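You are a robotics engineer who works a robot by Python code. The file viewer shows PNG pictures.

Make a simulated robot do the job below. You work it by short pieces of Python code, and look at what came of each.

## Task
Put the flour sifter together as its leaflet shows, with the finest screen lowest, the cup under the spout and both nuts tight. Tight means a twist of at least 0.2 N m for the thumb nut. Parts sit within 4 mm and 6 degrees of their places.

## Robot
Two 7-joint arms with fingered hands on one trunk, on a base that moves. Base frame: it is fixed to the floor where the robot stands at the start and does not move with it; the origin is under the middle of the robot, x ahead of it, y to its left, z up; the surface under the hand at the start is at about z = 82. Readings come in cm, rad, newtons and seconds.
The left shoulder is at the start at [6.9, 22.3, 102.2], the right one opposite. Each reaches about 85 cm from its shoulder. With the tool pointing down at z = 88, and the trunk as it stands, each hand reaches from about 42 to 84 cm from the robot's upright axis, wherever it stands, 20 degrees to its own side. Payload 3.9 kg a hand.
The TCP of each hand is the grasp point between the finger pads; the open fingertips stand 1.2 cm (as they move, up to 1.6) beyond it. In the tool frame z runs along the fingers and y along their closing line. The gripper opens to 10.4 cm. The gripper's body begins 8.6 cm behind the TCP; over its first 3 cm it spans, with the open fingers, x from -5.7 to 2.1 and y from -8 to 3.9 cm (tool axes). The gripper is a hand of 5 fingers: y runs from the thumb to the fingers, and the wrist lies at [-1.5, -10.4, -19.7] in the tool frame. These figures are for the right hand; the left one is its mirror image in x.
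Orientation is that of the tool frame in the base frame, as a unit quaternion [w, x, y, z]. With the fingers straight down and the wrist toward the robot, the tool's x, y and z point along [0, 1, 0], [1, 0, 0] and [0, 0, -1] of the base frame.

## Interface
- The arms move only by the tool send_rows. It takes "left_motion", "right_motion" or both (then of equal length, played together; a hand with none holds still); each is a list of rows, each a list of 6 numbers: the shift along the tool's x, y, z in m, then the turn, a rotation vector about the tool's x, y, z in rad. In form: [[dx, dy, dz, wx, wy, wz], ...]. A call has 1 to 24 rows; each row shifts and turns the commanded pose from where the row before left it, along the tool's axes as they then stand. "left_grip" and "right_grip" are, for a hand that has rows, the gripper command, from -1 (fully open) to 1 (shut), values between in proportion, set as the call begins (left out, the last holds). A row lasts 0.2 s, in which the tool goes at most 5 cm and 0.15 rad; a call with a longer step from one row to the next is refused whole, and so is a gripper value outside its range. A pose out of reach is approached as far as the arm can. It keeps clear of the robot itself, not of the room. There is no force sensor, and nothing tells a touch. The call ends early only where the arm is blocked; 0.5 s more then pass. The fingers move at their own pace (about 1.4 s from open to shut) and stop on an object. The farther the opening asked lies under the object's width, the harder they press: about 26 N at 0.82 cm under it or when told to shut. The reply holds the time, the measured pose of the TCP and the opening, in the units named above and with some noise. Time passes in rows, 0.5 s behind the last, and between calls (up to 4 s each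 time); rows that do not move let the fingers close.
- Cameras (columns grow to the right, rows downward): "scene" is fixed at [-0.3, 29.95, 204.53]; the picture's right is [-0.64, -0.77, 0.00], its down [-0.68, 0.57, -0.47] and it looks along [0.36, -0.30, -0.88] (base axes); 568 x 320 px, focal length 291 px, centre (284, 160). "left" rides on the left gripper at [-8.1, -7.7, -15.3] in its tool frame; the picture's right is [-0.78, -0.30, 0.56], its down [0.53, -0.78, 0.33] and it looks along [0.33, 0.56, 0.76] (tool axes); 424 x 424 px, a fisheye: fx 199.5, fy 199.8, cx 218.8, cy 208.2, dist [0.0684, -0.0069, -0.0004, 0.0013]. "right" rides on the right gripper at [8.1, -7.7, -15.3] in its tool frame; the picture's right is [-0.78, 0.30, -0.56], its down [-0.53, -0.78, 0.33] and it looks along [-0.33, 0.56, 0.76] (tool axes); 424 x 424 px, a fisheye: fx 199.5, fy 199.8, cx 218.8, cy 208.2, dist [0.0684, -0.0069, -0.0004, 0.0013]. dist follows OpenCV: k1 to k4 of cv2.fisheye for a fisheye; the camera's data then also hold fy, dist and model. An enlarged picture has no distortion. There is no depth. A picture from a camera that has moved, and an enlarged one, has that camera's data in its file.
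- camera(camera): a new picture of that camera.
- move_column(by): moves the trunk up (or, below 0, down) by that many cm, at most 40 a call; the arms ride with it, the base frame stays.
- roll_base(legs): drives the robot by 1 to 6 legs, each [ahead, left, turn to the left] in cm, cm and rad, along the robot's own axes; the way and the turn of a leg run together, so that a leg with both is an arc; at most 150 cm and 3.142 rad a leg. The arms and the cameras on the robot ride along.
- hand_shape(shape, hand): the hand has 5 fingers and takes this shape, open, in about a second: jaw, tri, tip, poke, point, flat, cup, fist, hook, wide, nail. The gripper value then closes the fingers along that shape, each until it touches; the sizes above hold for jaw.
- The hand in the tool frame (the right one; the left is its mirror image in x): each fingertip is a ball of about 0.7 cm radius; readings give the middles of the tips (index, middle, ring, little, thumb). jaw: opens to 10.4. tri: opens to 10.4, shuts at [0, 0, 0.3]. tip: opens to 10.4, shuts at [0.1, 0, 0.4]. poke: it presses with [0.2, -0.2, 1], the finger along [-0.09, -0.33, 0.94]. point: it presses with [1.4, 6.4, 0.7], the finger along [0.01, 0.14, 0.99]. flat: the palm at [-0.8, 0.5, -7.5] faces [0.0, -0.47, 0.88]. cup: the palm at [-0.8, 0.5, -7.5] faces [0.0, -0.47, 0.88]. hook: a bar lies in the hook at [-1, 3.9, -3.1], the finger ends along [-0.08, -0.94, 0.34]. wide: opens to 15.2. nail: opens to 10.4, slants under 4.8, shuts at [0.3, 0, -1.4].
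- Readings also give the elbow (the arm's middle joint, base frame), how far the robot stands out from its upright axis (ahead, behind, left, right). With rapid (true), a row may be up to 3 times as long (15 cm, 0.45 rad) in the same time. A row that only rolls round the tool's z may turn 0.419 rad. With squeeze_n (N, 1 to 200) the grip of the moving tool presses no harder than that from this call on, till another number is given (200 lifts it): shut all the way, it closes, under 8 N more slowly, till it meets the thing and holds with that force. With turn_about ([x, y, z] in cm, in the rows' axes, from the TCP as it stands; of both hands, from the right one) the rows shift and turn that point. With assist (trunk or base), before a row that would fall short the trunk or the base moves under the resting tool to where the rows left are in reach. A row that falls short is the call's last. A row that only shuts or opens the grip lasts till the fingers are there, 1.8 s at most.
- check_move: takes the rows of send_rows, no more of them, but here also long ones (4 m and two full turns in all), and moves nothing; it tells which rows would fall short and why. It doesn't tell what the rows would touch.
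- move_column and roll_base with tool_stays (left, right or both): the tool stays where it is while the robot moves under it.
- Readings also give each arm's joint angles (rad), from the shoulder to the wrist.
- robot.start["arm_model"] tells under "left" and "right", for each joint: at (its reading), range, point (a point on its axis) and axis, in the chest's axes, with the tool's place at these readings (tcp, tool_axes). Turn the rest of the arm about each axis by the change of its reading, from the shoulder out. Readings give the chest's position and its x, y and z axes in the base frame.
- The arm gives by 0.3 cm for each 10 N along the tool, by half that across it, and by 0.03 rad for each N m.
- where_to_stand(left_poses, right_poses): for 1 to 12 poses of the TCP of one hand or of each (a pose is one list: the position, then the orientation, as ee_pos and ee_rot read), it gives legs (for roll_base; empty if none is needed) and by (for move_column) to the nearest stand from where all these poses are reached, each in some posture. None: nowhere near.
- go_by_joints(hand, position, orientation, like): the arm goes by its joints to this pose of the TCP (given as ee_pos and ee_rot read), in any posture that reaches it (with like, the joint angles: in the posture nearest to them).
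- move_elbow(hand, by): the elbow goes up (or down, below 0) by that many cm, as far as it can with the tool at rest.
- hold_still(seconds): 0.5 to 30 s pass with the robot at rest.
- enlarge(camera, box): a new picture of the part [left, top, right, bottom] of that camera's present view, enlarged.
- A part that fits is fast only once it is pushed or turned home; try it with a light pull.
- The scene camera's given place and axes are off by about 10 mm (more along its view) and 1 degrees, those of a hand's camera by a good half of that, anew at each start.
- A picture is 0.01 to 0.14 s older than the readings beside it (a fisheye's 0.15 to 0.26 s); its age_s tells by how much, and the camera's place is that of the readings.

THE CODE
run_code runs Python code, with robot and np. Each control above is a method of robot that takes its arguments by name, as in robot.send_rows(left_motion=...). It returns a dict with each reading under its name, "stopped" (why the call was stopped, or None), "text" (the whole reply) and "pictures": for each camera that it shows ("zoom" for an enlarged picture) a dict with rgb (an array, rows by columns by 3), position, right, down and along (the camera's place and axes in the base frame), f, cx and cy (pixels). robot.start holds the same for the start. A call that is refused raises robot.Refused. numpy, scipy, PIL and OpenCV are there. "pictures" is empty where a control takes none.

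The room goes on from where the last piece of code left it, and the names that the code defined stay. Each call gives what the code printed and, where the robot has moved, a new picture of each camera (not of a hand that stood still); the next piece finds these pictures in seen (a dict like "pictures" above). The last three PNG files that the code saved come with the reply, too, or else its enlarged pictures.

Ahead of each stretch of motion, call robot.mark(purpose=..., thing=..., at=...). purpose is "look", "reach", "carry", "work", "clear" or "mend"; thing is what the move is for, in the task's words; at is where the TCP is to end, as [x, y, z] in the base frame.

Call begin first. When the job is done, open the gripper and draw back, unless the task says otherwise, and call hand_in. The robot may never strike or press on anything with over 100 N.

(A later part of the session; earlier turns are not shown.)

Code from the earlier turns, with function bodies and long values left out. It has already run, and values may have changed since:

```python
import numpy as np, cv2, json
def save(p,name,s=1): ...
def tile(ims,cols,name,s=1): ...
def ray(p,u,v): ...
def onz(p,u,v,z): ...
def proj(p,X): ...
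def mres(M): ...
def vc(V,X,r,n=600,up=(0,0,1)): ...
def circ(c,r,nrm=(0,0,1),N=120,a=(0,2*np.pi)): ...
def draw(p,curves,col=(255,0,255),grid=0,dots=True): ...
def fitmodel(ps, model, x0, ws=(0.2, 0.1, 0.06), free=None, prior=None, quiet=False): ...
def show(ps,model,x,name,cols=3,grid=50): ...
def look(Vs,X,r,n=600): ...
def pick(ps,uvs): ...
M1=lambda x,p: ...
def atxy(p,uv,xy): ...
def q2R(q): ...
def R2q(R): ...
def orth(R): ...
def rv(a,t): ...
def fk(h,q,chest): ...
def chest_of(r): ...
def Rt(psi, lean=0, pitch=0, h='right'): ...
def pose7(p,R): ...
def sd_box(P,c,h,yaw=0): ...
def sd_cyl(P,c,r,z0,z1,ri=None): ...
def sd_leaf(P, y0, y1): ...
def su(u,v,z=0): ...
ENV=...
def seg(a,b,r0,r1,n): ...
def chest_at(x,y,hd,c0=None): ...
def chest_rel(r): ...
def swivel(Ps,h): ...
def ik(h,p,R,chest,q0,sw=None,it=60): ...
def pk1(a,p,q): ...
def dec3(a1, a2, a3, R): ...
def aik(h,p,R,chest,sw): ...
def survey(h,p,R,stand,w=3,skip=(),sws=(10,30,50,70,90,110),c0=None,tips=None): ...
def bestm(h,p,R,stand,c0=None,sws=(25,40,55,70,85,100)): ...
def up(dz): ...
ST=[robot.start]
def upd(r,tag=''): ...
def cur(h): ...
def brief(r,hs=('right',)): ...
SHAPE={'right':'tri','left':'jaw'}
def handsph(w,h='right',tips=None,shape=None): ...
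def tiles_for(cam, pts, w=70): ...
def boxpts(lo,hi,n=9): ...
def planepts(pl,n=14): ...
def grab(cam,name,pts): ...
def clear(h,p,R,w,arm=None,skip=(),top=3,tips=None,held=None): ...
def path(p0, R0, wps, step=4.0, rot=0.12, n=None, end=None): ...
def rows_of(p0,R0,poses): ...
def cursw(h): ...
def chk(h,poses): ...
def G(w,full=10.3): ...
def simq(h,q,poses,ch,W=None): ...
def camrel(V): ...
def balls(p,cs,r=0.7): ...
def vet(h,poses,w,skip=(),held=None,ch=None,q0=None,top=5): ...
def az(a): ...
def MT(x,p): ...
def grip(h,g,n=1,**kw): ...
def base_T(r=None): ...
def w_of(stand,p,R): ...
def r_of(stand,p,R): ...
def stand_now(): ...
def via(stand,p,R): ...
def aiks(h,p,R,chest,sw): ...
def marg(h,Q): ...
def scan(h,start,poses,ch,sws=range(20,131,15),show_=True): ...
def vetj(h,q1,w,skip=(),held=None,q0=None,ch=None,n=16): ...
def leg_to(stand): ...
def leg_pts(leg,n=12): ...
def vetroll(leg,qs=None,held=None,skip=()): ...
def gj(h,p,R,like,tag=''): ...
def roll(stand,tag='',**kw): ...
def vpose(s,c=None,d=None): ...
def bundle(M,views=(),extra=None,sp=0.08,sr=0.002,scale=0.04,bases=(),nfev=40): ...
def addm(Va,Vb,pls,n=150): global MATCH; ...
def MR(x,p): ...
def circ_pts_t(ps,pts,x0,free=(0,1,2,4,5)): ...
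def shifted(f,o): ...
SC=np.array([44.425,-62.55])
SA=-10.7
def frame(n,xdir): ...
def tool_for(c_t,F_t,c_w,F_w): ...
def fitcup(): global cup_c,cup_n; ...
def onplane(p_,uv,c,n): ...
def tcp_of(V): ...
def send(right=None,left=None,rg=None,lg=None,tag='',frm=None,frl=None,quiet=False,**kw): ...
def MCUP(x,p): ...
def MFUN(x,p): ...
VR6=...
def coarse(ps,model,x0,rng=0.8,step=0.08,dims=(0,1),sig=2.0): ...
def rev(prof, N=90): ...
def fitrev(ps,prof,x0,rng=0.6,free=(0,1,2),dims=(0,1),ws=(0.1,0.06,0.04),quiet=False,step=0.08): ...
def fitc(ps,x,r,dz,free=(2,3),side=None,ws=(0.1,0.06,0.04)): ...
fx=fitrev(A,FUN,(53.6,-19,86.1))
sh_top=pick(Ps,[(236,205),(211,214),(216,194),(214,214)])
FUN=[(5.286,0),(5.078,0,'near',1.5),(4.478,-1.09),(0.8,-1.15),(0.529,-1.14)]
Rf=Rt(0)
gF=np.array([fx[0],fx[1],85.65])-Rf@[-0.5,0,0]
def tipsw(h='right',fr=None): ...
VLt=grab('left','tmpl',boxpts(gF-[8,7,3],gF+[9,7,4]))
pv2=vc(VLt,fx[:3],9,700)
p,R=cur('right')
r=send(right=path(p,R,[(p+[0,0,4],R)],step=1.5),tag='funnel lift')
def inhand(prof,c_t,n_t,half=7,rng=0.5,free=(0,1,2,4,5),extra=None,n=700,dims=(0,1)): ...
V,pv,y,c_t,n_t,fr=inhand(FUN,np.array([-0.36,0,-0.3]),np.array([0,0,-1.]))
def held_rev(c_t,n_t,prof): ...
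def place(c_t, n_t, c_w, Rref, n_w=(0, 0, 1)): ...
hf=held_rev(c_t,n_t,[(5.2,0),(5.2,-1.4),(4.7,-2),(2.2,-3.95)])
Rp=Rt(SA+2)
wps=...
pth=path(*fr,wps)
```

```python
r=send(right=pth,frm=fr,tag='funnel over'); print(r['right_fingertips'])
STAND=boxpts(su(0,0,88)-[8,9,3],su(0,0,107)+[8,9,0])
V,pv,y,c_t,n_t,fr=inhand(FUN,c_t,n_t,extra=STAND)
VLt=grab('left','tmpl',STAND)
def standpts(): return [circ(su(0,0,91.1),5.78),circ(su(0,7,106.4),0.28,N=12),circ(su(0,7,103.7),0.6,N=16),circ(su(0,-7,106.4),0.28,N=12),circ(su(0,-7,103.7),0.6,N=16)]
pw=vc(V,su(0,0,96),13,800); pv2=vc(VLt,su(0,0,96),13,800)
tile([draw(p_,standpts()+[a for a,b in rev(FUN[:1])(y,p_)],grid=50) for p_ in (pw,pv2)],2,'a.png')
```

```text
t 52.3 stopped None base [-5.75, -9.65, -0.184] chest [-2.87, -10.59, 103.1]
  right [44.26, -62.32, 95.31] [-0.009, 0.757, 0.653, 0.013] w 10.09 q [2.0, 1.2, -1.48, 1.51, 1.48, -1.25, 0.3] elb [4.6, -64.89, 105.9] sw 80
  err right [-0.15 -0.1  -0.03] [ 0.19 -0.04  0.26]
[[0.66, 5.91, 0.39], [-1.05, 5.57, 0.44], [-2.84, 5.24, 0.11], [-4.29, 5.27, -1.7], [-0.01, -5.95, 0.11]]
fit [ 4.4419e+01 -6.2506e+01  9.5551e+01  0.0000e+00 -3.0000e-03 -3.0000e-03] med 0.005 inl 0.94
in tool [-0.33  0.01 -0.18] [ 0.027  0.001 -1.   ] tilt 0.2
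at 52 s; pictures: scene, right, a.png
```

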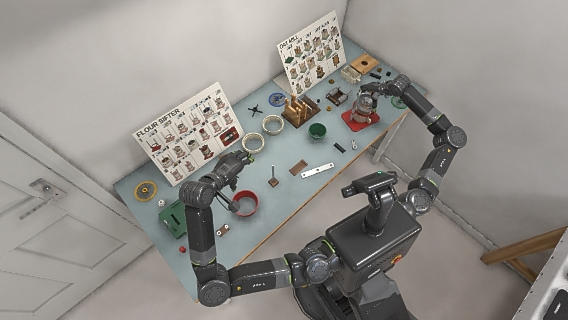

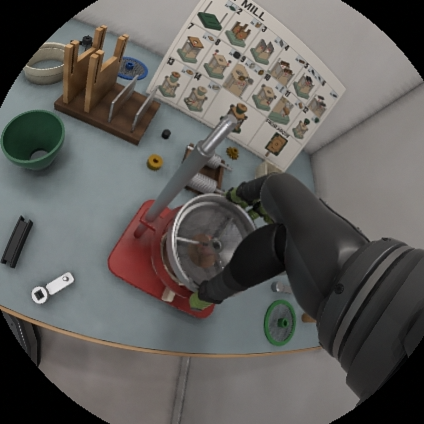

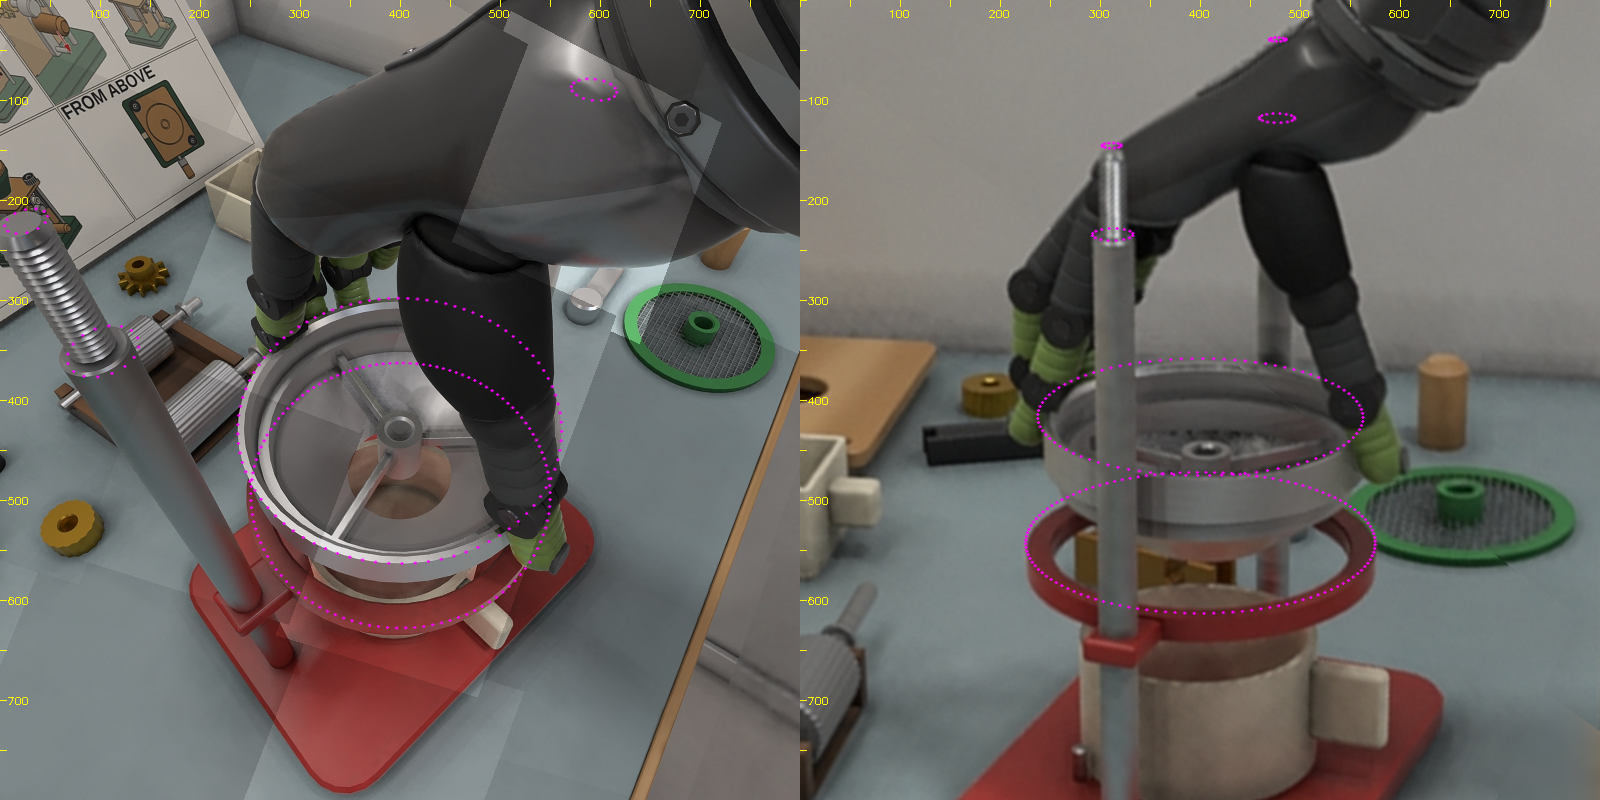

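```python
tg=place(c_t,n_t,su(0.04,0,92.62),fr[1]); pth=path(*fr,[tg],step=0.8)
r=send(right=pth,frm=fr,tag='funnel down'); print(r['right_fingertips'])
V,pv,y,c_t,n_t,fr=inhand(FUN,c_t,n_t,extra=STAND)
VLt=grab('left','tmpl',STAND); pw=vc(V,su(0,0,91),9,800); pv2=vc(VLt,su(0,0,91),9,800)
tile([draw(p_,standpts()+[a for a,b in rev(FUN[:1])(y,p_)],grid=50) for p_ in (pw,pv2)],2,'a.png')
```

```text
t 53.8 stopped None base [-5.75, -9.65, -0.184] chest [-2.87, -10.59, 103.1]
  right [44.43, -62.34, 92.43] [-0.009, 0.757, 0.653, 0.013] w 10.09 q [1.94, 1.22, -1.49, 1.54, 1.45, -1.18, 0.32] elb [4.1, -65.28, 104.98] sw 82
  err right [-0.07 -0.12 -0.02] [ 0.26 -0.16 -0.07]
[[0.66, 5.91, 0.39], [-1.05, 5.57, 0.44], [-2.84, 5.24, 0.11], [-4.29, 5.27, -1.7], [-0.01, -5.95, 0.11]]
fit [ 4.4463e+01 -6.2599e+01  9.2590e+01  0.0000e+00 -2.0000e-03 -1.0000e-03] med 0.005 inl 0.93
in tool [-0.33  0.01 -0.18] [ 0.028  0.002 -1.   ] tilt 0.1
at 54 s; pictures: scene, right, a.png
```

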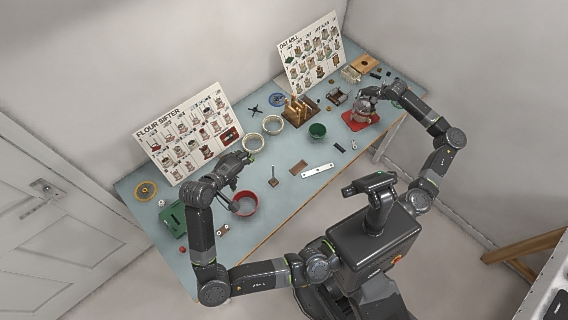

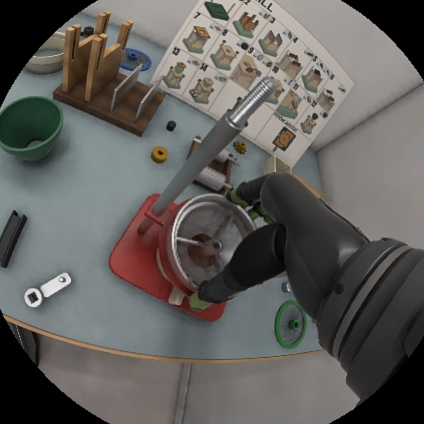

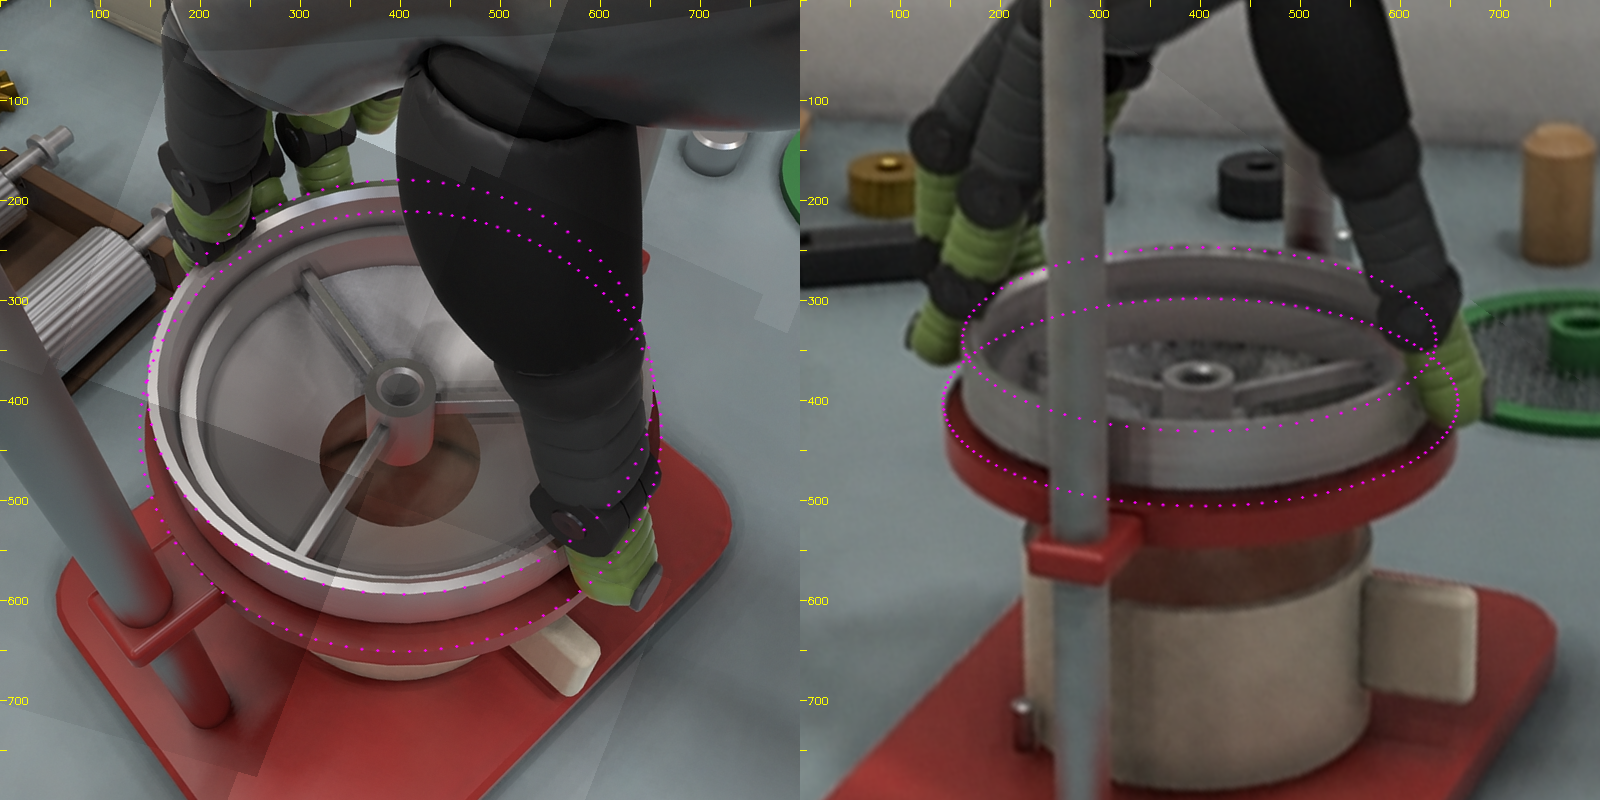

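```python
def other_sdf(h='left'):
    def f(P):
        r_=ST[0]; p,R,Ps,_=fk(h,r_[h+'_joint angles'],chest_of(r_)); S,_=handsph(r_[h+'_width'],h); C=S[:,:3]@R.T+p
        a=np.vstack([np.c_[C,S[:,3]],seg(Ps[3],Ps[5],5.5,5,8)])
        return (np.linalg.norm(P[:,None]-a[None,:,:3],axis=2)-a[None,:,3]).min(1)
    return f
LEFT=other_sdf('left')
def vetL(poses,w,shape=None):
    S,N=handsph(w,'right',shape=shape); d=[(LEFT(S[:,:3]@R.T+p)-S[:,3]).min() for p,R in poses]; print('  to left hand %.1f at row %d'%(min(d),int(np.argmin(d))))
ENV['funnel']=lambda P:sd_cyl(P,SC,5.3,91,92.6,4.4)
Rs=Rt(1.5); gS=np.array([sh_top[0],sh_top[1],96.9])-Rs@[0.1,0,0]; preS=gS+[0,-9,3]
p0,R0=fr; dn=p0+[0,0,-0.12]
pth=[(dn,R0)]*4+path(dn,R0,[(dn+[0,0,15],R0@rv([1,0,0],-0.05)),(su(1,7,112),Rt(-6,0,8)),(np.array([45.5,-35,108.]),Rt(-2,0,8)),(preS,Rs)])
q=vet('right',pth,12.3,skip=('funnel','sring')); vetL(pth,12.3); vetL(path(preS,Rs,[(gS,Rs)]),4,'tip')
robot.mark(purpose='clear',thing='funnel (spout)',at=[float(v) for v in dn+[0,0,15]])
```

```text
rows 24 margin 0.49 (row 20 j6) dq 0.10 q [2.18, 0.22, -1.48, 1.69, 1.36, -1.51, 1.29] sw 100 elb [25.0, -43.0, 115.0] [(0.7, 'postR', 'palm', 0), (3.9, 'cup', 'thumb', 0), (4.3, 'postL', 'palm', 0), (7.0, 'rolls', 'index', 0), (7.9, 'plate', 'middle', 0)]
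  to left hand 10.0 at row 23
  to left hand 5.6 at row 4
at 54 s; pictures: none, as the robot has not moved
```

```python
top=(dn+[0,0,16],R0@rv([1,0,0],-0.05))
r=send(right=[(dn,R0)]*3+path(dn,R0,[top]),frm=fr,rg=G(12.3,15.15),tag='funnel release')
V=grab('right','r7',np.vstack([STAND,planepts('leaf2',10)])); VR7=V
pw=vc(V,su(0,0,92),8,700); y=fitrev([pw],FUN,list(su(0,0,92.6)),rng=0.4,free=(0,1,2,4,5)); xr2=fitmodel([pw],lambda x,p:rev([(5.78,0,'near',1.4)])(np.r_[x,0,0],p),list(y[:3]-[0,0,1.53])+[0],(0.1,0.06),free=[0,1]); show([pw],rev(FUN),y,'a.png',1)
robot.mark(purpose='reach',thing='shaft',at=[float(v) for v in gS])
pth=path(*cur('right'),[(su(1,8,112),Rt(-6,0,8)),(np.array([45.5,-35,108.]),Rt(-2,0,8)),(preS,Rs)]); vet('right',pth,10)
r=send(right=pth,rg=G(9,15.15),tag='to shaft')
r=upd(robot.hand_shape(shape='tip',hand='right'),'tip'); SHAPE['right']='tip'; print(r['right_width'],r['right_fingertips'])
VR8=grab('right','r8',boxpts((41,-7,82),(48,0,100))); VL8=grab('left','l8',np.vstack([boxpts((41,-7,82),(48,0,100)),boxpts(preS-[8,5,2],preS+[8,5,10])]))
Ps=look([VR8,VL8],sh_top,2.2,600)+[vc(VL8,preS+[0,0,4],9,600)]; show(Ps,None,None,'b.png',3)
```

```text
t 57.2 stopped None base [-5.75, -9.65, -0.184] chest [-2.87, -10.57, 103.09]
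  right [44.48, -61.97, 108.27] [0.011, 0.759, 0.651, 0.029] w 11.9 q [2.24, 1.06, -1.43, 1.31, 1.52, -1.47, 0.24] elb [7.6, -63.09, 110.4] sw 71
  err right [-0.02  0.3  -0.03] [ 0.02 -0.04 -0.26]
fit [ 4.4495e+01 -6.2496e+01  9.2428e+01  0.0000e+00 -0.0000e+00 -2.0000e-03] med 0.003 inl 1.0
fit [ 44.46  -62.475  90.898   0.   ] med 0.015 inl 0.63
  rows 16 margin 0.52 (row 12 j6) dq 0.10 q [2.2, 0.22, -1.51, 1.69, 1.38, -1.49, 1.29] sw 102 elb [25.0, -43.0, 116.0] [(5.3, 'postL', 'thumb', 2), (7.7, 'postR', 'little', 0), (8.9, 'shaft', 'index', 15), (14.7, 'wood', 'ring', 10), (15.1, 'funnel', 'thumb', 0)]
t 61.5 stopped None base [-5.75, -9.65, -0.184] chest [-2.67, -10.37, 102.99]
  right [43.96, -12.98, 99.94] [0.0, 0.697, 0.717, -0.001] w 9.07 q [2.21, 0.22, -1.5, 1.71, 1.4, -1.49, 1.3] elb [24.9, -43.72, 116.05] sw 102
  err right [-0.42 -0.02  0.04] [-0.08  0.08  0.12]
9.55 [[0.02, 5.59, 0.31], [-0.92, -0.35, -4.57], [-2.5, -0.75, -5.18], [-3.66, -0.89, -5.75], [0.04, -5.9, 0.23]]
at 63 s; pictures: scene, right, a.png, b.png
```

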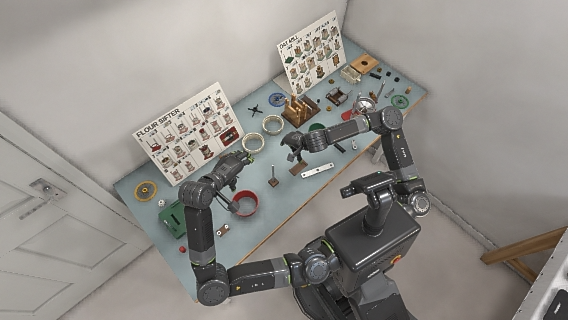

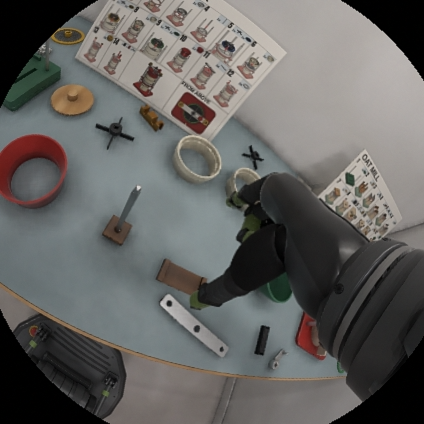

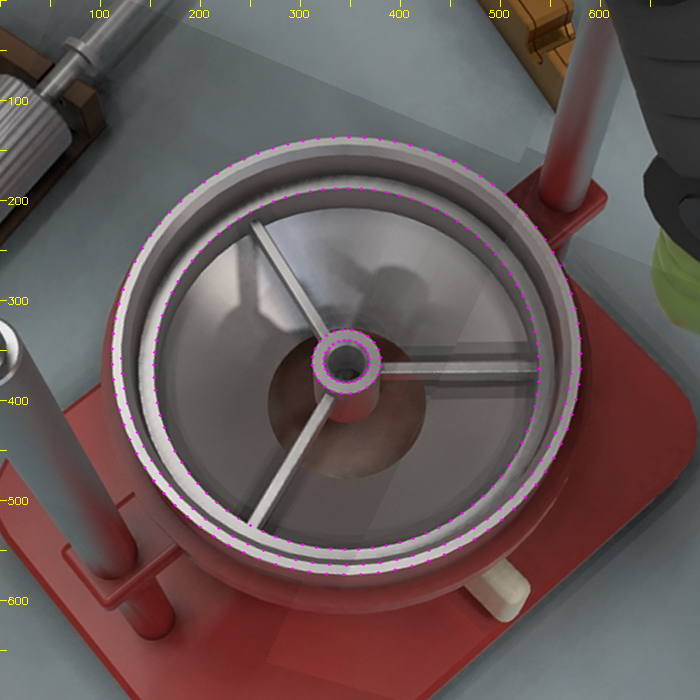

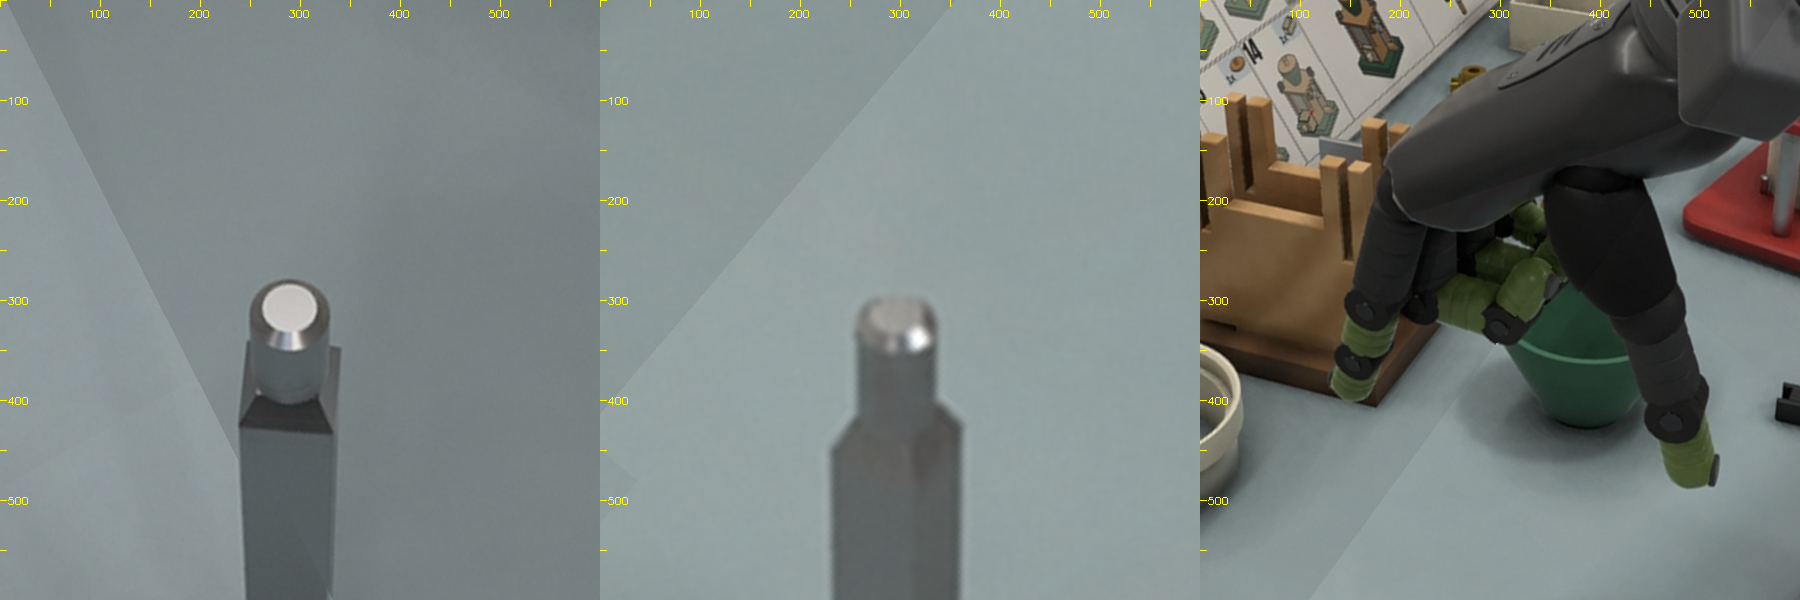

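```python
a=pick(Ps[:2],[(289,307),(297,316)]); b=onz(Ps[0],289,307,99.5); print(b,sh_top)
fr=tcp_of(VR8); print(fr[0])
gS=np.array([b[0],b[1],97.3])-Rs@[0.03,-0.05,0]
pth=path(*fr,[(gS+[0,-3,0.3],Rs),(gS,Rs)],step=2.2); r=send(right=pth,frm=fr,rg=G(2.6,9.6),tag='shaft at'); print(r['right_fingertips'])
V=grab('right','tmp',boxpts(gS-[3,3,15],gS+[3,3,3])); VLt=grab('left','tmpl',boxpts(gS-[3,3,15],gS+[3,3,3])); fr=tcp_of(V)
pv=vc(V,gS,4,700); pv2=vc(VLt,gS,4,700)
tile([draw(p_,balls(p_,[tipsw(fr=fr)[i] for i in (0,4)])+[np.linspace(b,b-[0,0,5],20)],grid=50) for p_ in (pv,pv2)],2,'a.png')
```

```text
[44.35 -3.78 99.44] [0. 0.]
[44.32053889 -3.78382891 99.5       ] [44.37405735 -3.85805632 99.5281251 ]
[ 44.09310718 -13.0288003   99.90181092]
t 66.6 stopped None base [-5.75, -9.65, -0.184] chest [-2.65, -10.32, 102.99]
  right [44.48, -4.06, 97.12] [0.003, 0.697, 0.717, 0.0] w 2.43 q [2.19, -0.04, -1.54, 1.54, 1.34, -1.47, 1.4] elb [27.13, -35.67, 115.29] sw 106
  err right [ 0.11 -0.25 -0.18] [-0.24 -0.25  0.12]
[[0.13, 1.43, 0.3], [-0.89, -0.41, -4.92], [-2.52, -0.76, -5.63], [-3.67, -0.93, -6.28], [0.04, -1.48, 0.08]]
at 67 s; pictures: scene, right, a.png
```

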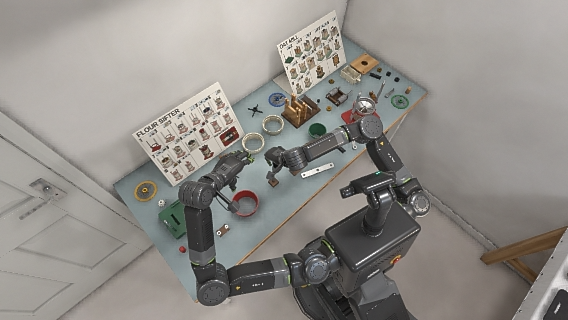

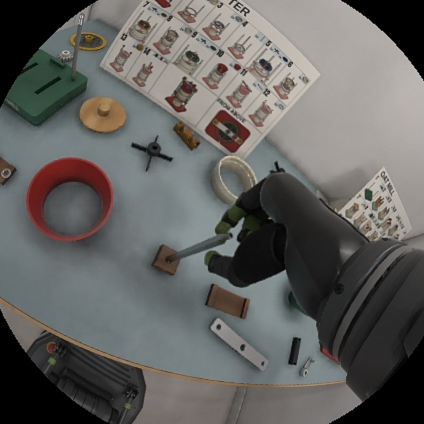

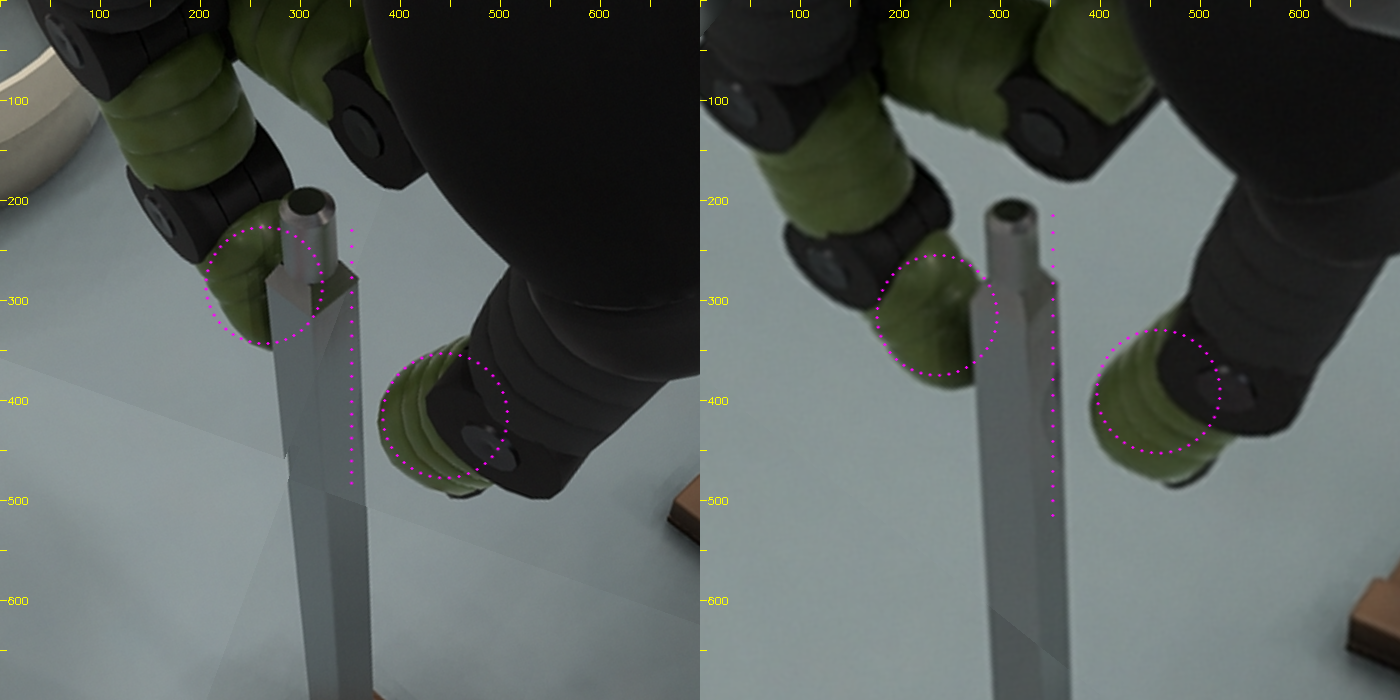

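```python
t_=pick([pv,pv2],[(306,202),(311,210)]); print('in tool',np.round((t_-fr[0])@fr[1],2))
pf=vc(V,[44.5,-3.7,84],3,600); pf2=vc(VLt,[44.5,-3.7,84],3,600); pf3=vc(VR8,[44.5,-3.7,84],3,600); show([pf,pf2,pf3],None,None,'a.png')
zz=98.15; C=[onz(pv,u,v,zz) for u,v in [(267,289),(317,316),(358,280)]]; print(np.round(C,2),'az',np.round(np.degrees(np.arctan2(*(C[0]-C[1])[[1,0]])),1),np.round(np.degrees(np.arctan2(*(C[2]-C[1])[[1,0]])),1))
```

```text
[44.8  -3.62 99.56] [0.07 0.07]
in tool [ 0.44  0.27 -2.35]
[[45.16 -3.28 98.15]
 [44.5  -3.44 98.15]
 [44.57 -4.11 98.15]] az 13.4 -84.6
at 67 s; pictures: a.png
```

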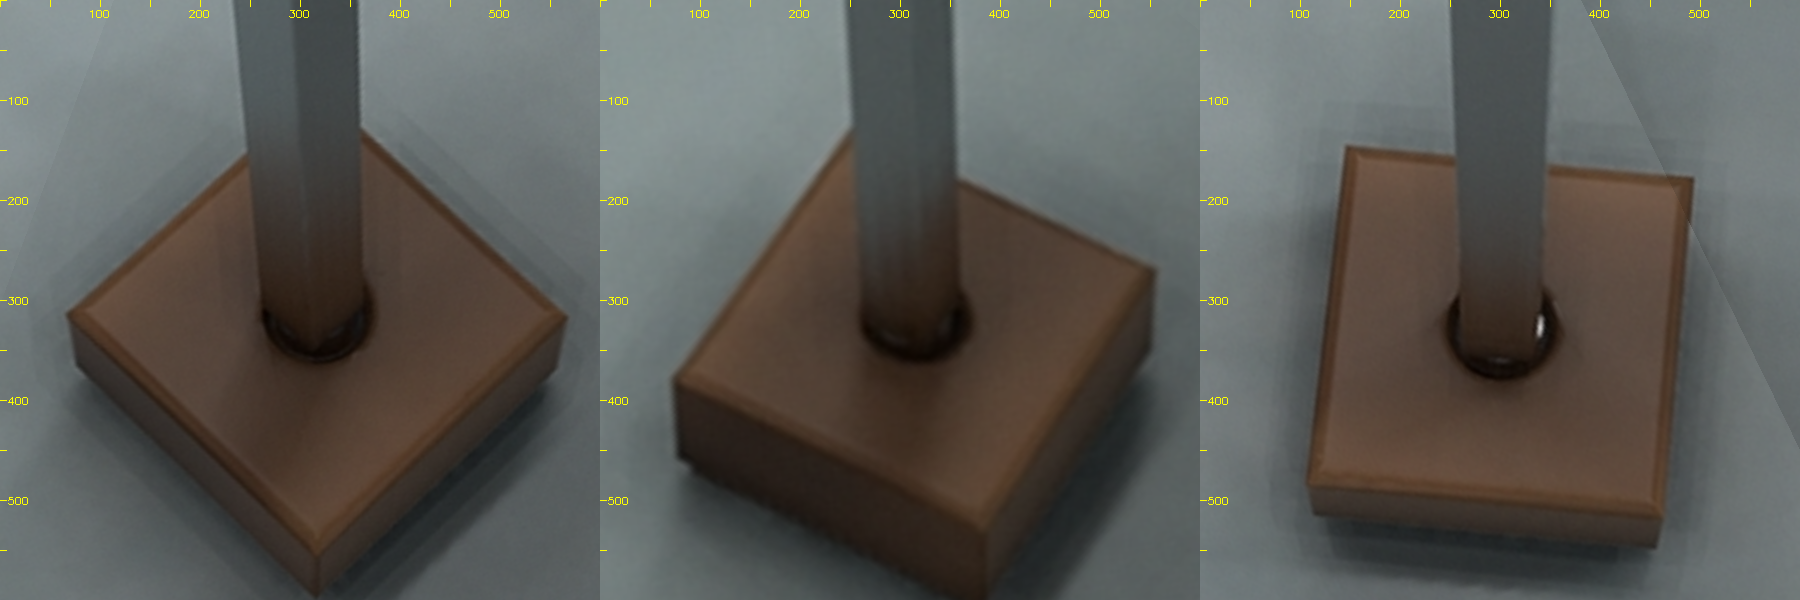

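```python
Rs2=Rt(8); g2=np.array([44.72,-3.64,fr[0][2]])-Rs2@[0.08,0,0]
r=send(right=path(*fr,[(g2,Rs2)]),frm=fr,tag='shaft centre',quiet=True)
grip('right',1.0,squeeze_n=15)
robot.mark(purpose='carry',thing='shaft',at=[44.4,-62.5,104.5])
p,R=cur('right'); r=send(right=path(p,R,[(p+[-0.2,-0.1,1.2],R),(p+[-0.2,-0.3,3.2],R)],step=1.0),tag='shaft lift'); print(r['right_fingertips'])
p,R=cur('right')
V=grab('right','tmp',boxpts(p-[4,4,18],p+[4,4,3])); VLt=grab('left','tmpl',boxpts(p-[4,4,18],p+[4,4,3])); fr=tcp_of(V)
Pv=[vc(V,p+[0,0,1],3),vc(VLt,p+[0,0,1],3),vc(V,p-[0,0,14.5],3),vc(VLt,p-[0,0,14.5],3)]; show(Pv,None,None,'a.png',2)
```

```text
err right [-0.17  0.03 -0.12] [ 0.15  0.17 -0.46]
grip t 69.6 None w 0.21 [[0.2, 0.62, 0.37], [-0.82, -0.36, -5.37], [-2.52, -0.77, -6.13], [-3.69, -0.8, -6.62], [-0.07, -1.06, 0.17]]
t 71.2 stopped None base [-5.75, -9.65, -0.184] chest [-2.65, -10.33, 102.99]
  right [44.62, -3.93, 100.26] [-0.002, 0.659, 0.752, 0.0] w 0.18 q [2.2, -0.02, -1.47, 1.5, 1.38, -1.47, 1.24] elb [26.59, -35.87, 115.99] sw 103
  err right [0.25 0.02 0.19] [ 0.   -0.    0.16]
[[0.2, 0.62, 0.37], [-0.89, -0.2, -5.91], [-2.49, -0.51, -6.57], [-3.71, -0.49, -7.06], [-0.01, -1.02, 0.28]]
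at 71 s; pictures: scene, right, a.png
```

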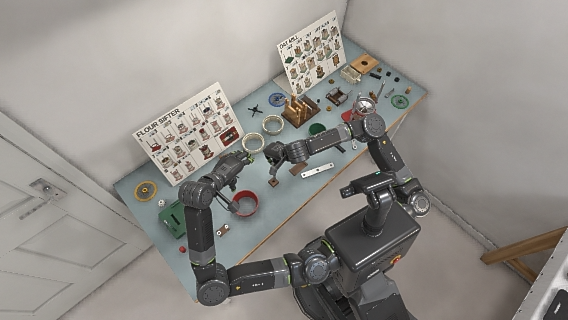

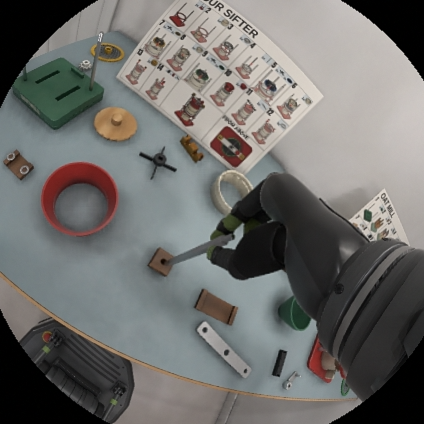

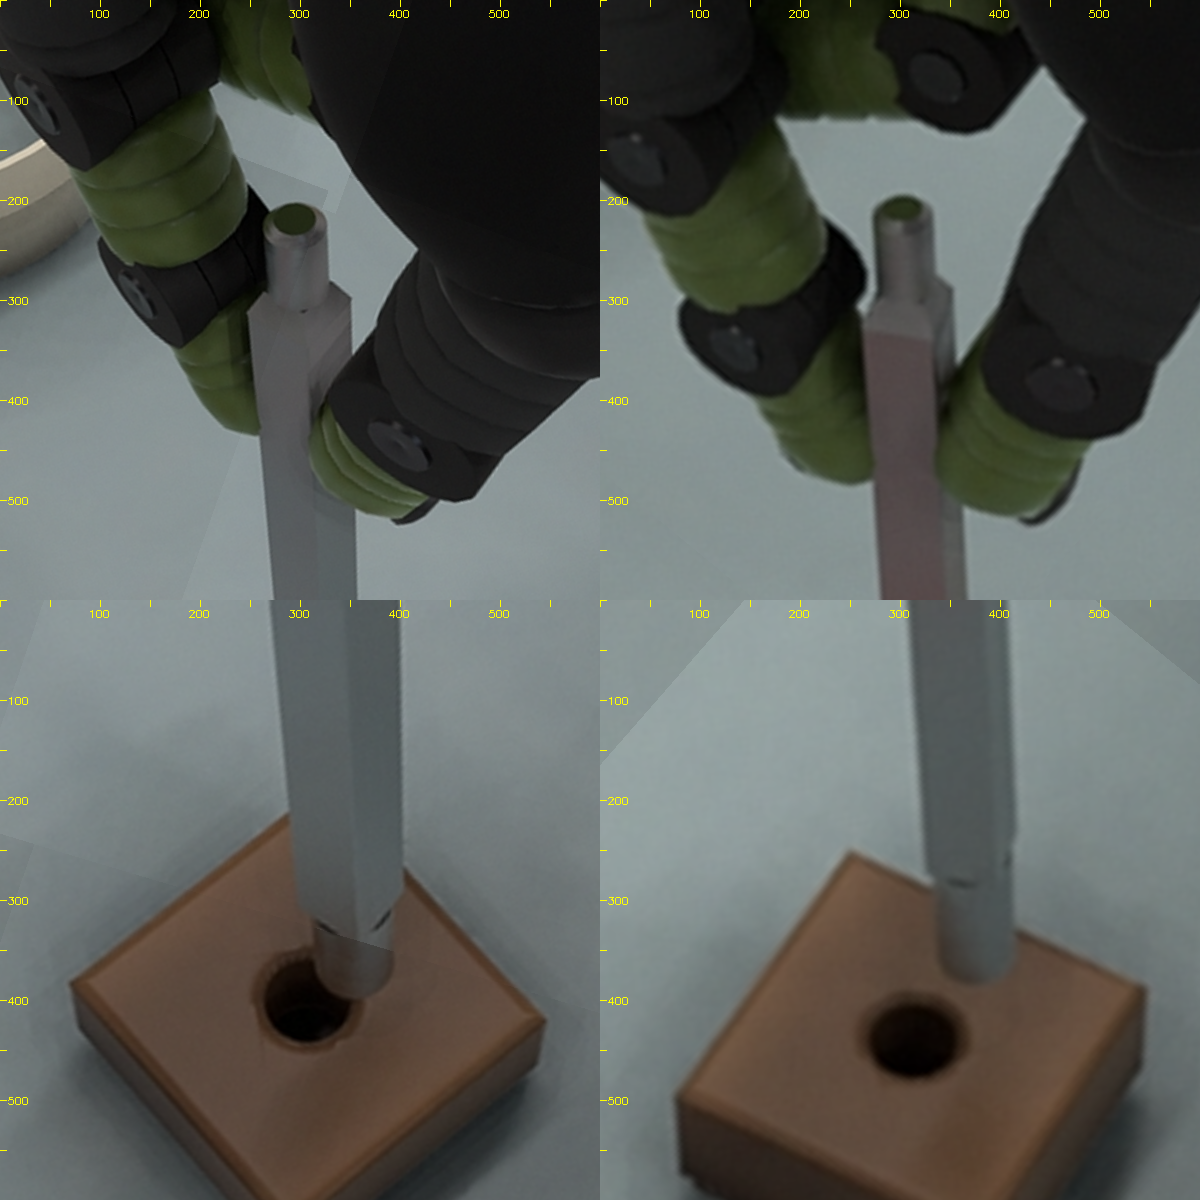

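```python
tp_=pick(Pv[:2],[(294,218),(302,208)]); bt_=pick(Pv[2:],[(354,361),(376,352)]); Lsh=np.linalg.norm(tp_-bt_)
b_t=(bt_-fr[0])@fr[1]; n_t=fr[1].T@(tp_-bt_)/Lsh; print(Lsh,b_t,n_t)
hs=np.c_[np.linspace(b_t,b_t+n_t*Lsh,12),np.full(12,0.5)]
Rp=Rt(SA-1); del ENV['shaft']
wps=[place(b_t,n_t,[44,-16,91],Rt(4)),place(b_t,n_t,[41.5,-46,95.5],Rt(-6)),place(b_t,n_t,su(-4,3,95.5),Rp),place(b_t,n_t,su(0,0,93.8),Rp)]
pth=path(*fr,wps); vet('right',pth,0.5,held=hs); vetL(pth,0.5)
```

```text
[ 44.56  -3.83 102.61] [0.03 0.03]
[43.86 -4.08 85.28] [0.05 0.05]
17.34589225493508 [-0.12331584 -0.66528558 15.03874953] [ 0.01179729  0.03798469 -0.99920868]
  rows 18 margin 0.39 (row 11 j6) dq 0.10 q [2.22, 1.03, -1.38, 1.26, 1.46, -1.52, 0.25] sw 69 elb [8.0, -62.0, 111.0] [(2.3, 'funnel', 'held', 15), (3.4, 'table', 'held', 0), (3.6, 'postL', 'held', 14), (3.9, 'sring', 'held', 15), (5.4, 'postR', 'little', 17)]
  to left hand 5.3 at row 0
at 71 s; pictures: none, as the robot has not moved
```

```python
r=send(right=pth,frm=fr,tag='shaft over'); print(r['right_fingertips'])
def both(pts):
    V=grab('right','tmp',pts); VLt=grab('left','tmpl',pts); return V,VLt,tcp_of(V)
V,VLt,fr=both(np.vstack([boxpts(su(0,0,90)-[6,6,0],su(0,0,95)+[6,6,0]),boxpts(su(0,0,95)-[2,2,0],su(0,0,112)+[2,2,0])]))
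pw=vc(V,su(0,0,92),7,700); y=fitrev([pw],FUN[:3],list(su(0,0,92.5)),rng=0.4)
pl_=vc(VLt,su(0,0,92),7,700); yl=fitrev([pl_],FUN[:1],list(y[:3]),rng=0.4,dims=(0,2),free=(0,2))
Pv=[vc(V,su(0,0,110),3),vc(VLt,su(0,0,110),3),vc(V,su(0,0,92.5),3),vc(VLt,su(0,0,92.5),3)]
tile([draw(p_,[circ(c[:3]-[0,0,1.14],0.53,N=24)],grid=50) for p_,c in zip(Pv,(y,yl,y,yl))],2,'a.png')
```

```text
t 75.9 stopped None base [-5.75, -9.65, -0.184] chest [-2.78, -10.56, 103.14]
  right [44.36, -62.58, 108.82] [0.012, 0.775, 0.631, 0.015] w 0.14 q [2.21, 1.03, -1.36, 1.28, 1.44, -1.53, 0.27] elb [8.28, -62.95, 110.56] sw 69
  err right [-0.15  0.04 -0.03] [-0.2   0.07  0.  ]
[[0.11, 0.7, 0.36], [-0.89, -0.2, -5.91], [-2.48, -0.39, -6.52], [-3.71, -0.49, -7.06], [0.05, -0.91, 0.15]]
fit [ 44.534 -62.51   92.677   0.      0.      0.   ] med 0.004 inl 1.0
fit [ 44.347 -62.51   92.523   0.      0.      0.   ] med 0.013 inl 0.7
at 76 s; pictures: scene, right, a.png
```

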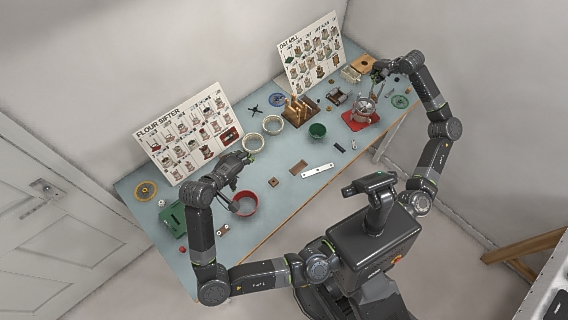

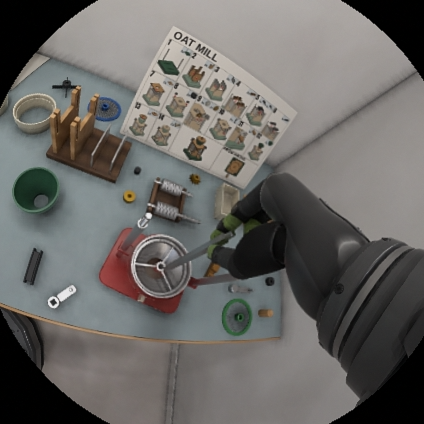

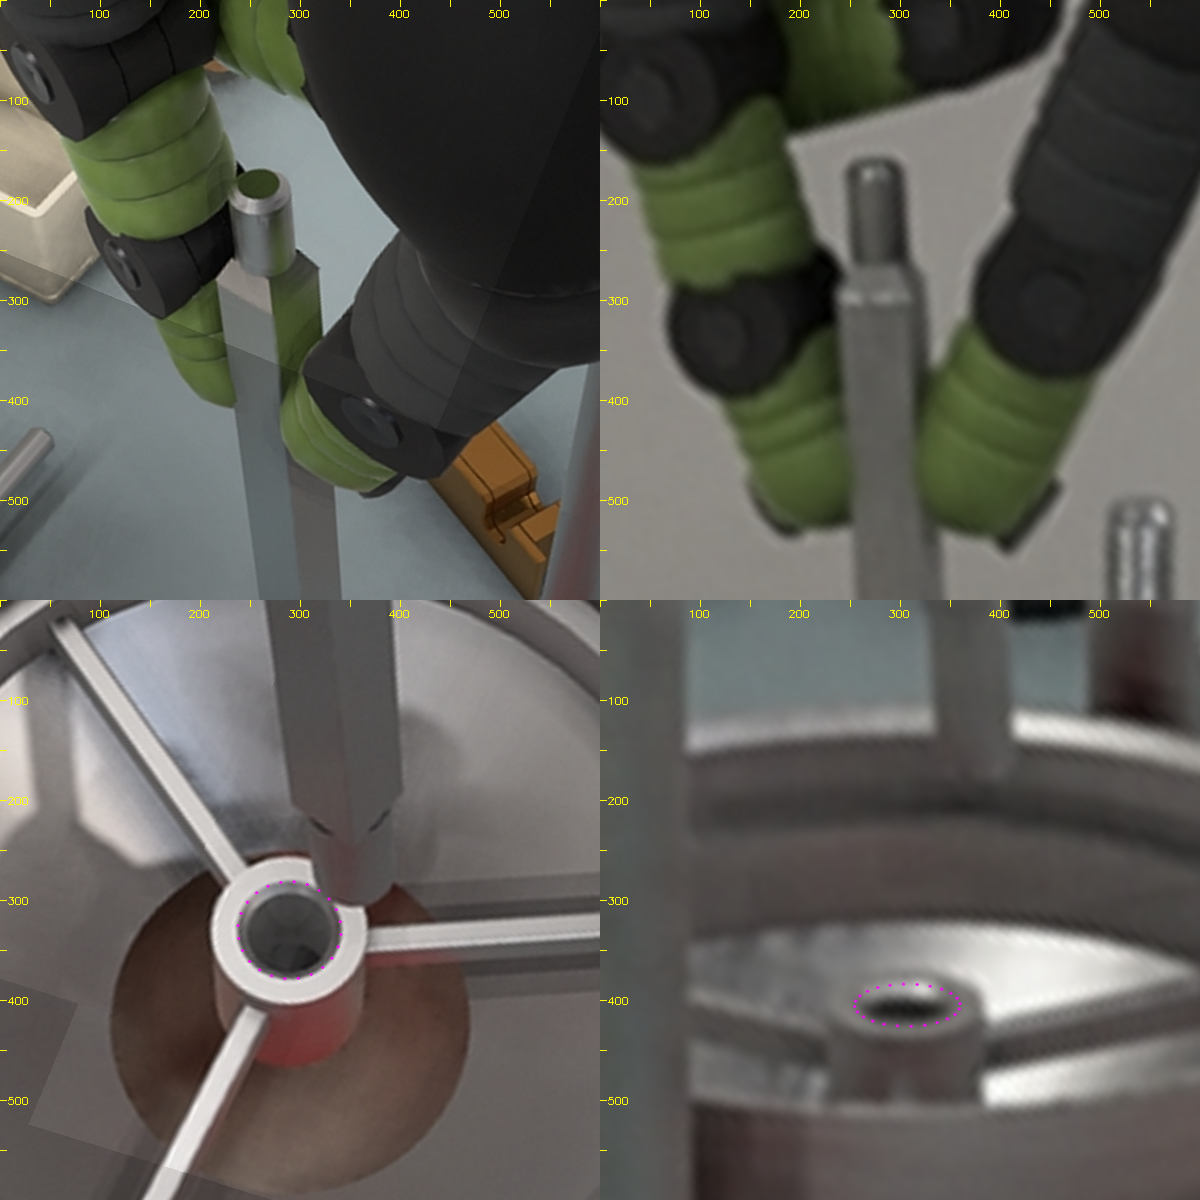

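```python
FC=su(0,0,92.55)
def anchor(V,y,tgt): V.d=V.d.copy(); V.d[:3]+=np.array(tgt)-np.array(y[:3])
def relook(p_,V): 
    p_=dict(p_); p_['position']=V.pose()[0]; return p_
hub_l=onplane(Pv[3],(306,403),yl[:3]-[0,0,1.14],az(90)); anchor(V,y,FC); anchor(VLt,hub_l,FC-[0,0,1.14]); fr=tcp_of(V)
Pw=[relook(p_,v) for p_,v in zip(Pv,(V,VLt,V,VLt))]
tp_=pick(Pw[:2],[(258,184),(275,163)])
def atdist(p_,uv,c,L):
    o,d=ray(p_,*uv); b=d@(o-c); t=-b+np.sqrt(b*b-(o-c)@(o-c)+L*L); return o+t*d
bt_=atdist(Pw[2],(355,268),tp_,17.35); print(bt_,'left px',proj(Pw[3],bt_))
b_t=(bt_-fr[0])@fr[1]; n_t=fr[1].T@(tp_-bt_)/17.35; print(b_t,n_t)
e=Pv[3]['rgb'][80:260,280:460].astype(float); e=np.clip((e-60)*5,0,255).astype(np.uint8); save(e,'a.png',4)
```

```text
[ 44.73 -62.49 111.42] [0. 0.]
[ 43.71106801 -62.63942479  94.0990088 ] left px [378.43512135 156.45879761]
[-0.27555592 -1.4801863  14.78712312] [ 0.02876191  0.09628773 -0.9949379 ]
at 76 s; pictures: a.png
```

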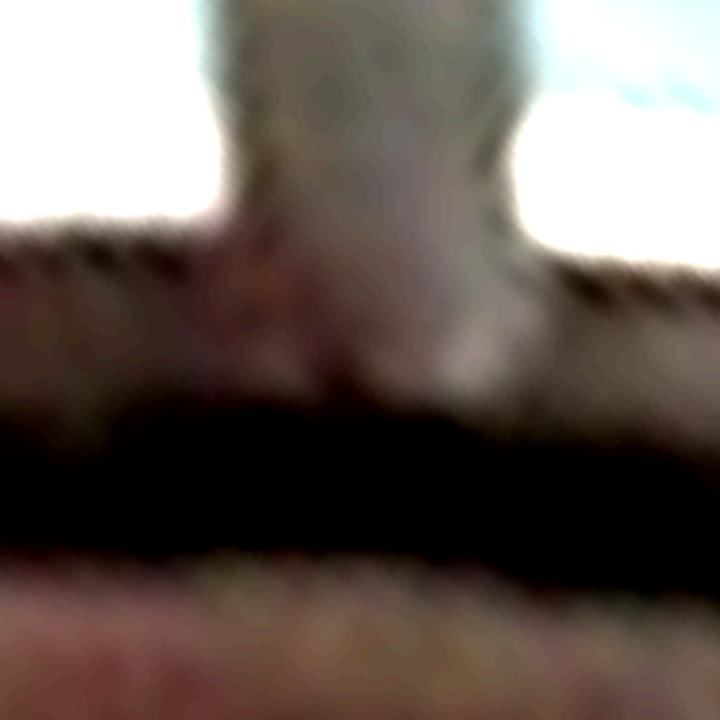

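```python
HUB=FC-[0,0,1.14]
tg=place(b_t,n_t,HUB+[0,0,0.6],fr[1]); r=send(right=path(*fr,[tg],step=0.7,rot=0.02),frm=fr,tag='shaft align'); print(r['right_fingertips'])
def shaftlook():
    V,VLt,fr=both(np.vstack([boxpts(su(0,0,90)-[6,6,0],su(0,0,95)+[6,6,0]),boxpts(su(0,0,95)-[2,2,0],su(0,0,112)+[2,2,0])]))
    y=fitrev([vc(V,su(0,0,92),7,700)],FUN[:3],list(FC),rng=0.4); anchor(V,y,FC)
    yl=fitrev([vc(VLt,su(0,0,92),7,700)],FUN[:1],list(FC),rng=0.4,dims=(0,2),free=(0,2)); anchor(VLt,yl,FC); fr=tcp_of(V)
    t0=fr[0]+fr[1]@(b_t+17.35*n_t); b0=fr[0]+fr[1]@b_t
    Pv=[vc(V,t0,2),vc(VLt,t0,2),vc(V,HUB,2),vc(VLt,HUB,2)]
    tile([draw(p_,[circ(HUB,0.53,N=24),circ(b0,0.4,N=16),circ(t0,0.2,N=10)],grid=50) for p_ in Pv],2,'a.png'); return V,VLt,fr,Pv
V,VLt,fr,Pv=shaftlook()
```

```text
t 77.3 stopped None base [-5.75, -9.65, -0.184] chest [-2.79, -10.56, 103.14]
  right [44.31, -62.65, 106.95] [0.027, 0.774, 0.632, 0.041] w 0.14 q [2.15, 1.11, -1.34, 1.39, 1.44, -1.44, 0.31] elb [6.42, -63.93, 108.87] sw 69
  err right [-0.13  0.06  0.08] [0.06 0.15 0.08]
[[0.11, 0.7, 0.36], [-0.89, -0.2, -5.91], [-2.48, -0.39, -6.52], [-3.71, -0.49, -7.06], [0.09, -0.91, 0.28]]
fit [ 44.514 -62.5    92.422   0.      0.      0.   ] med 0.004 inl 1.0
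fit [ 44.361 -62.55   92.493   0.      0.      0.   ] med 0.012 inl 0.71
at 77 s; pictures: scene, right, a.png
```

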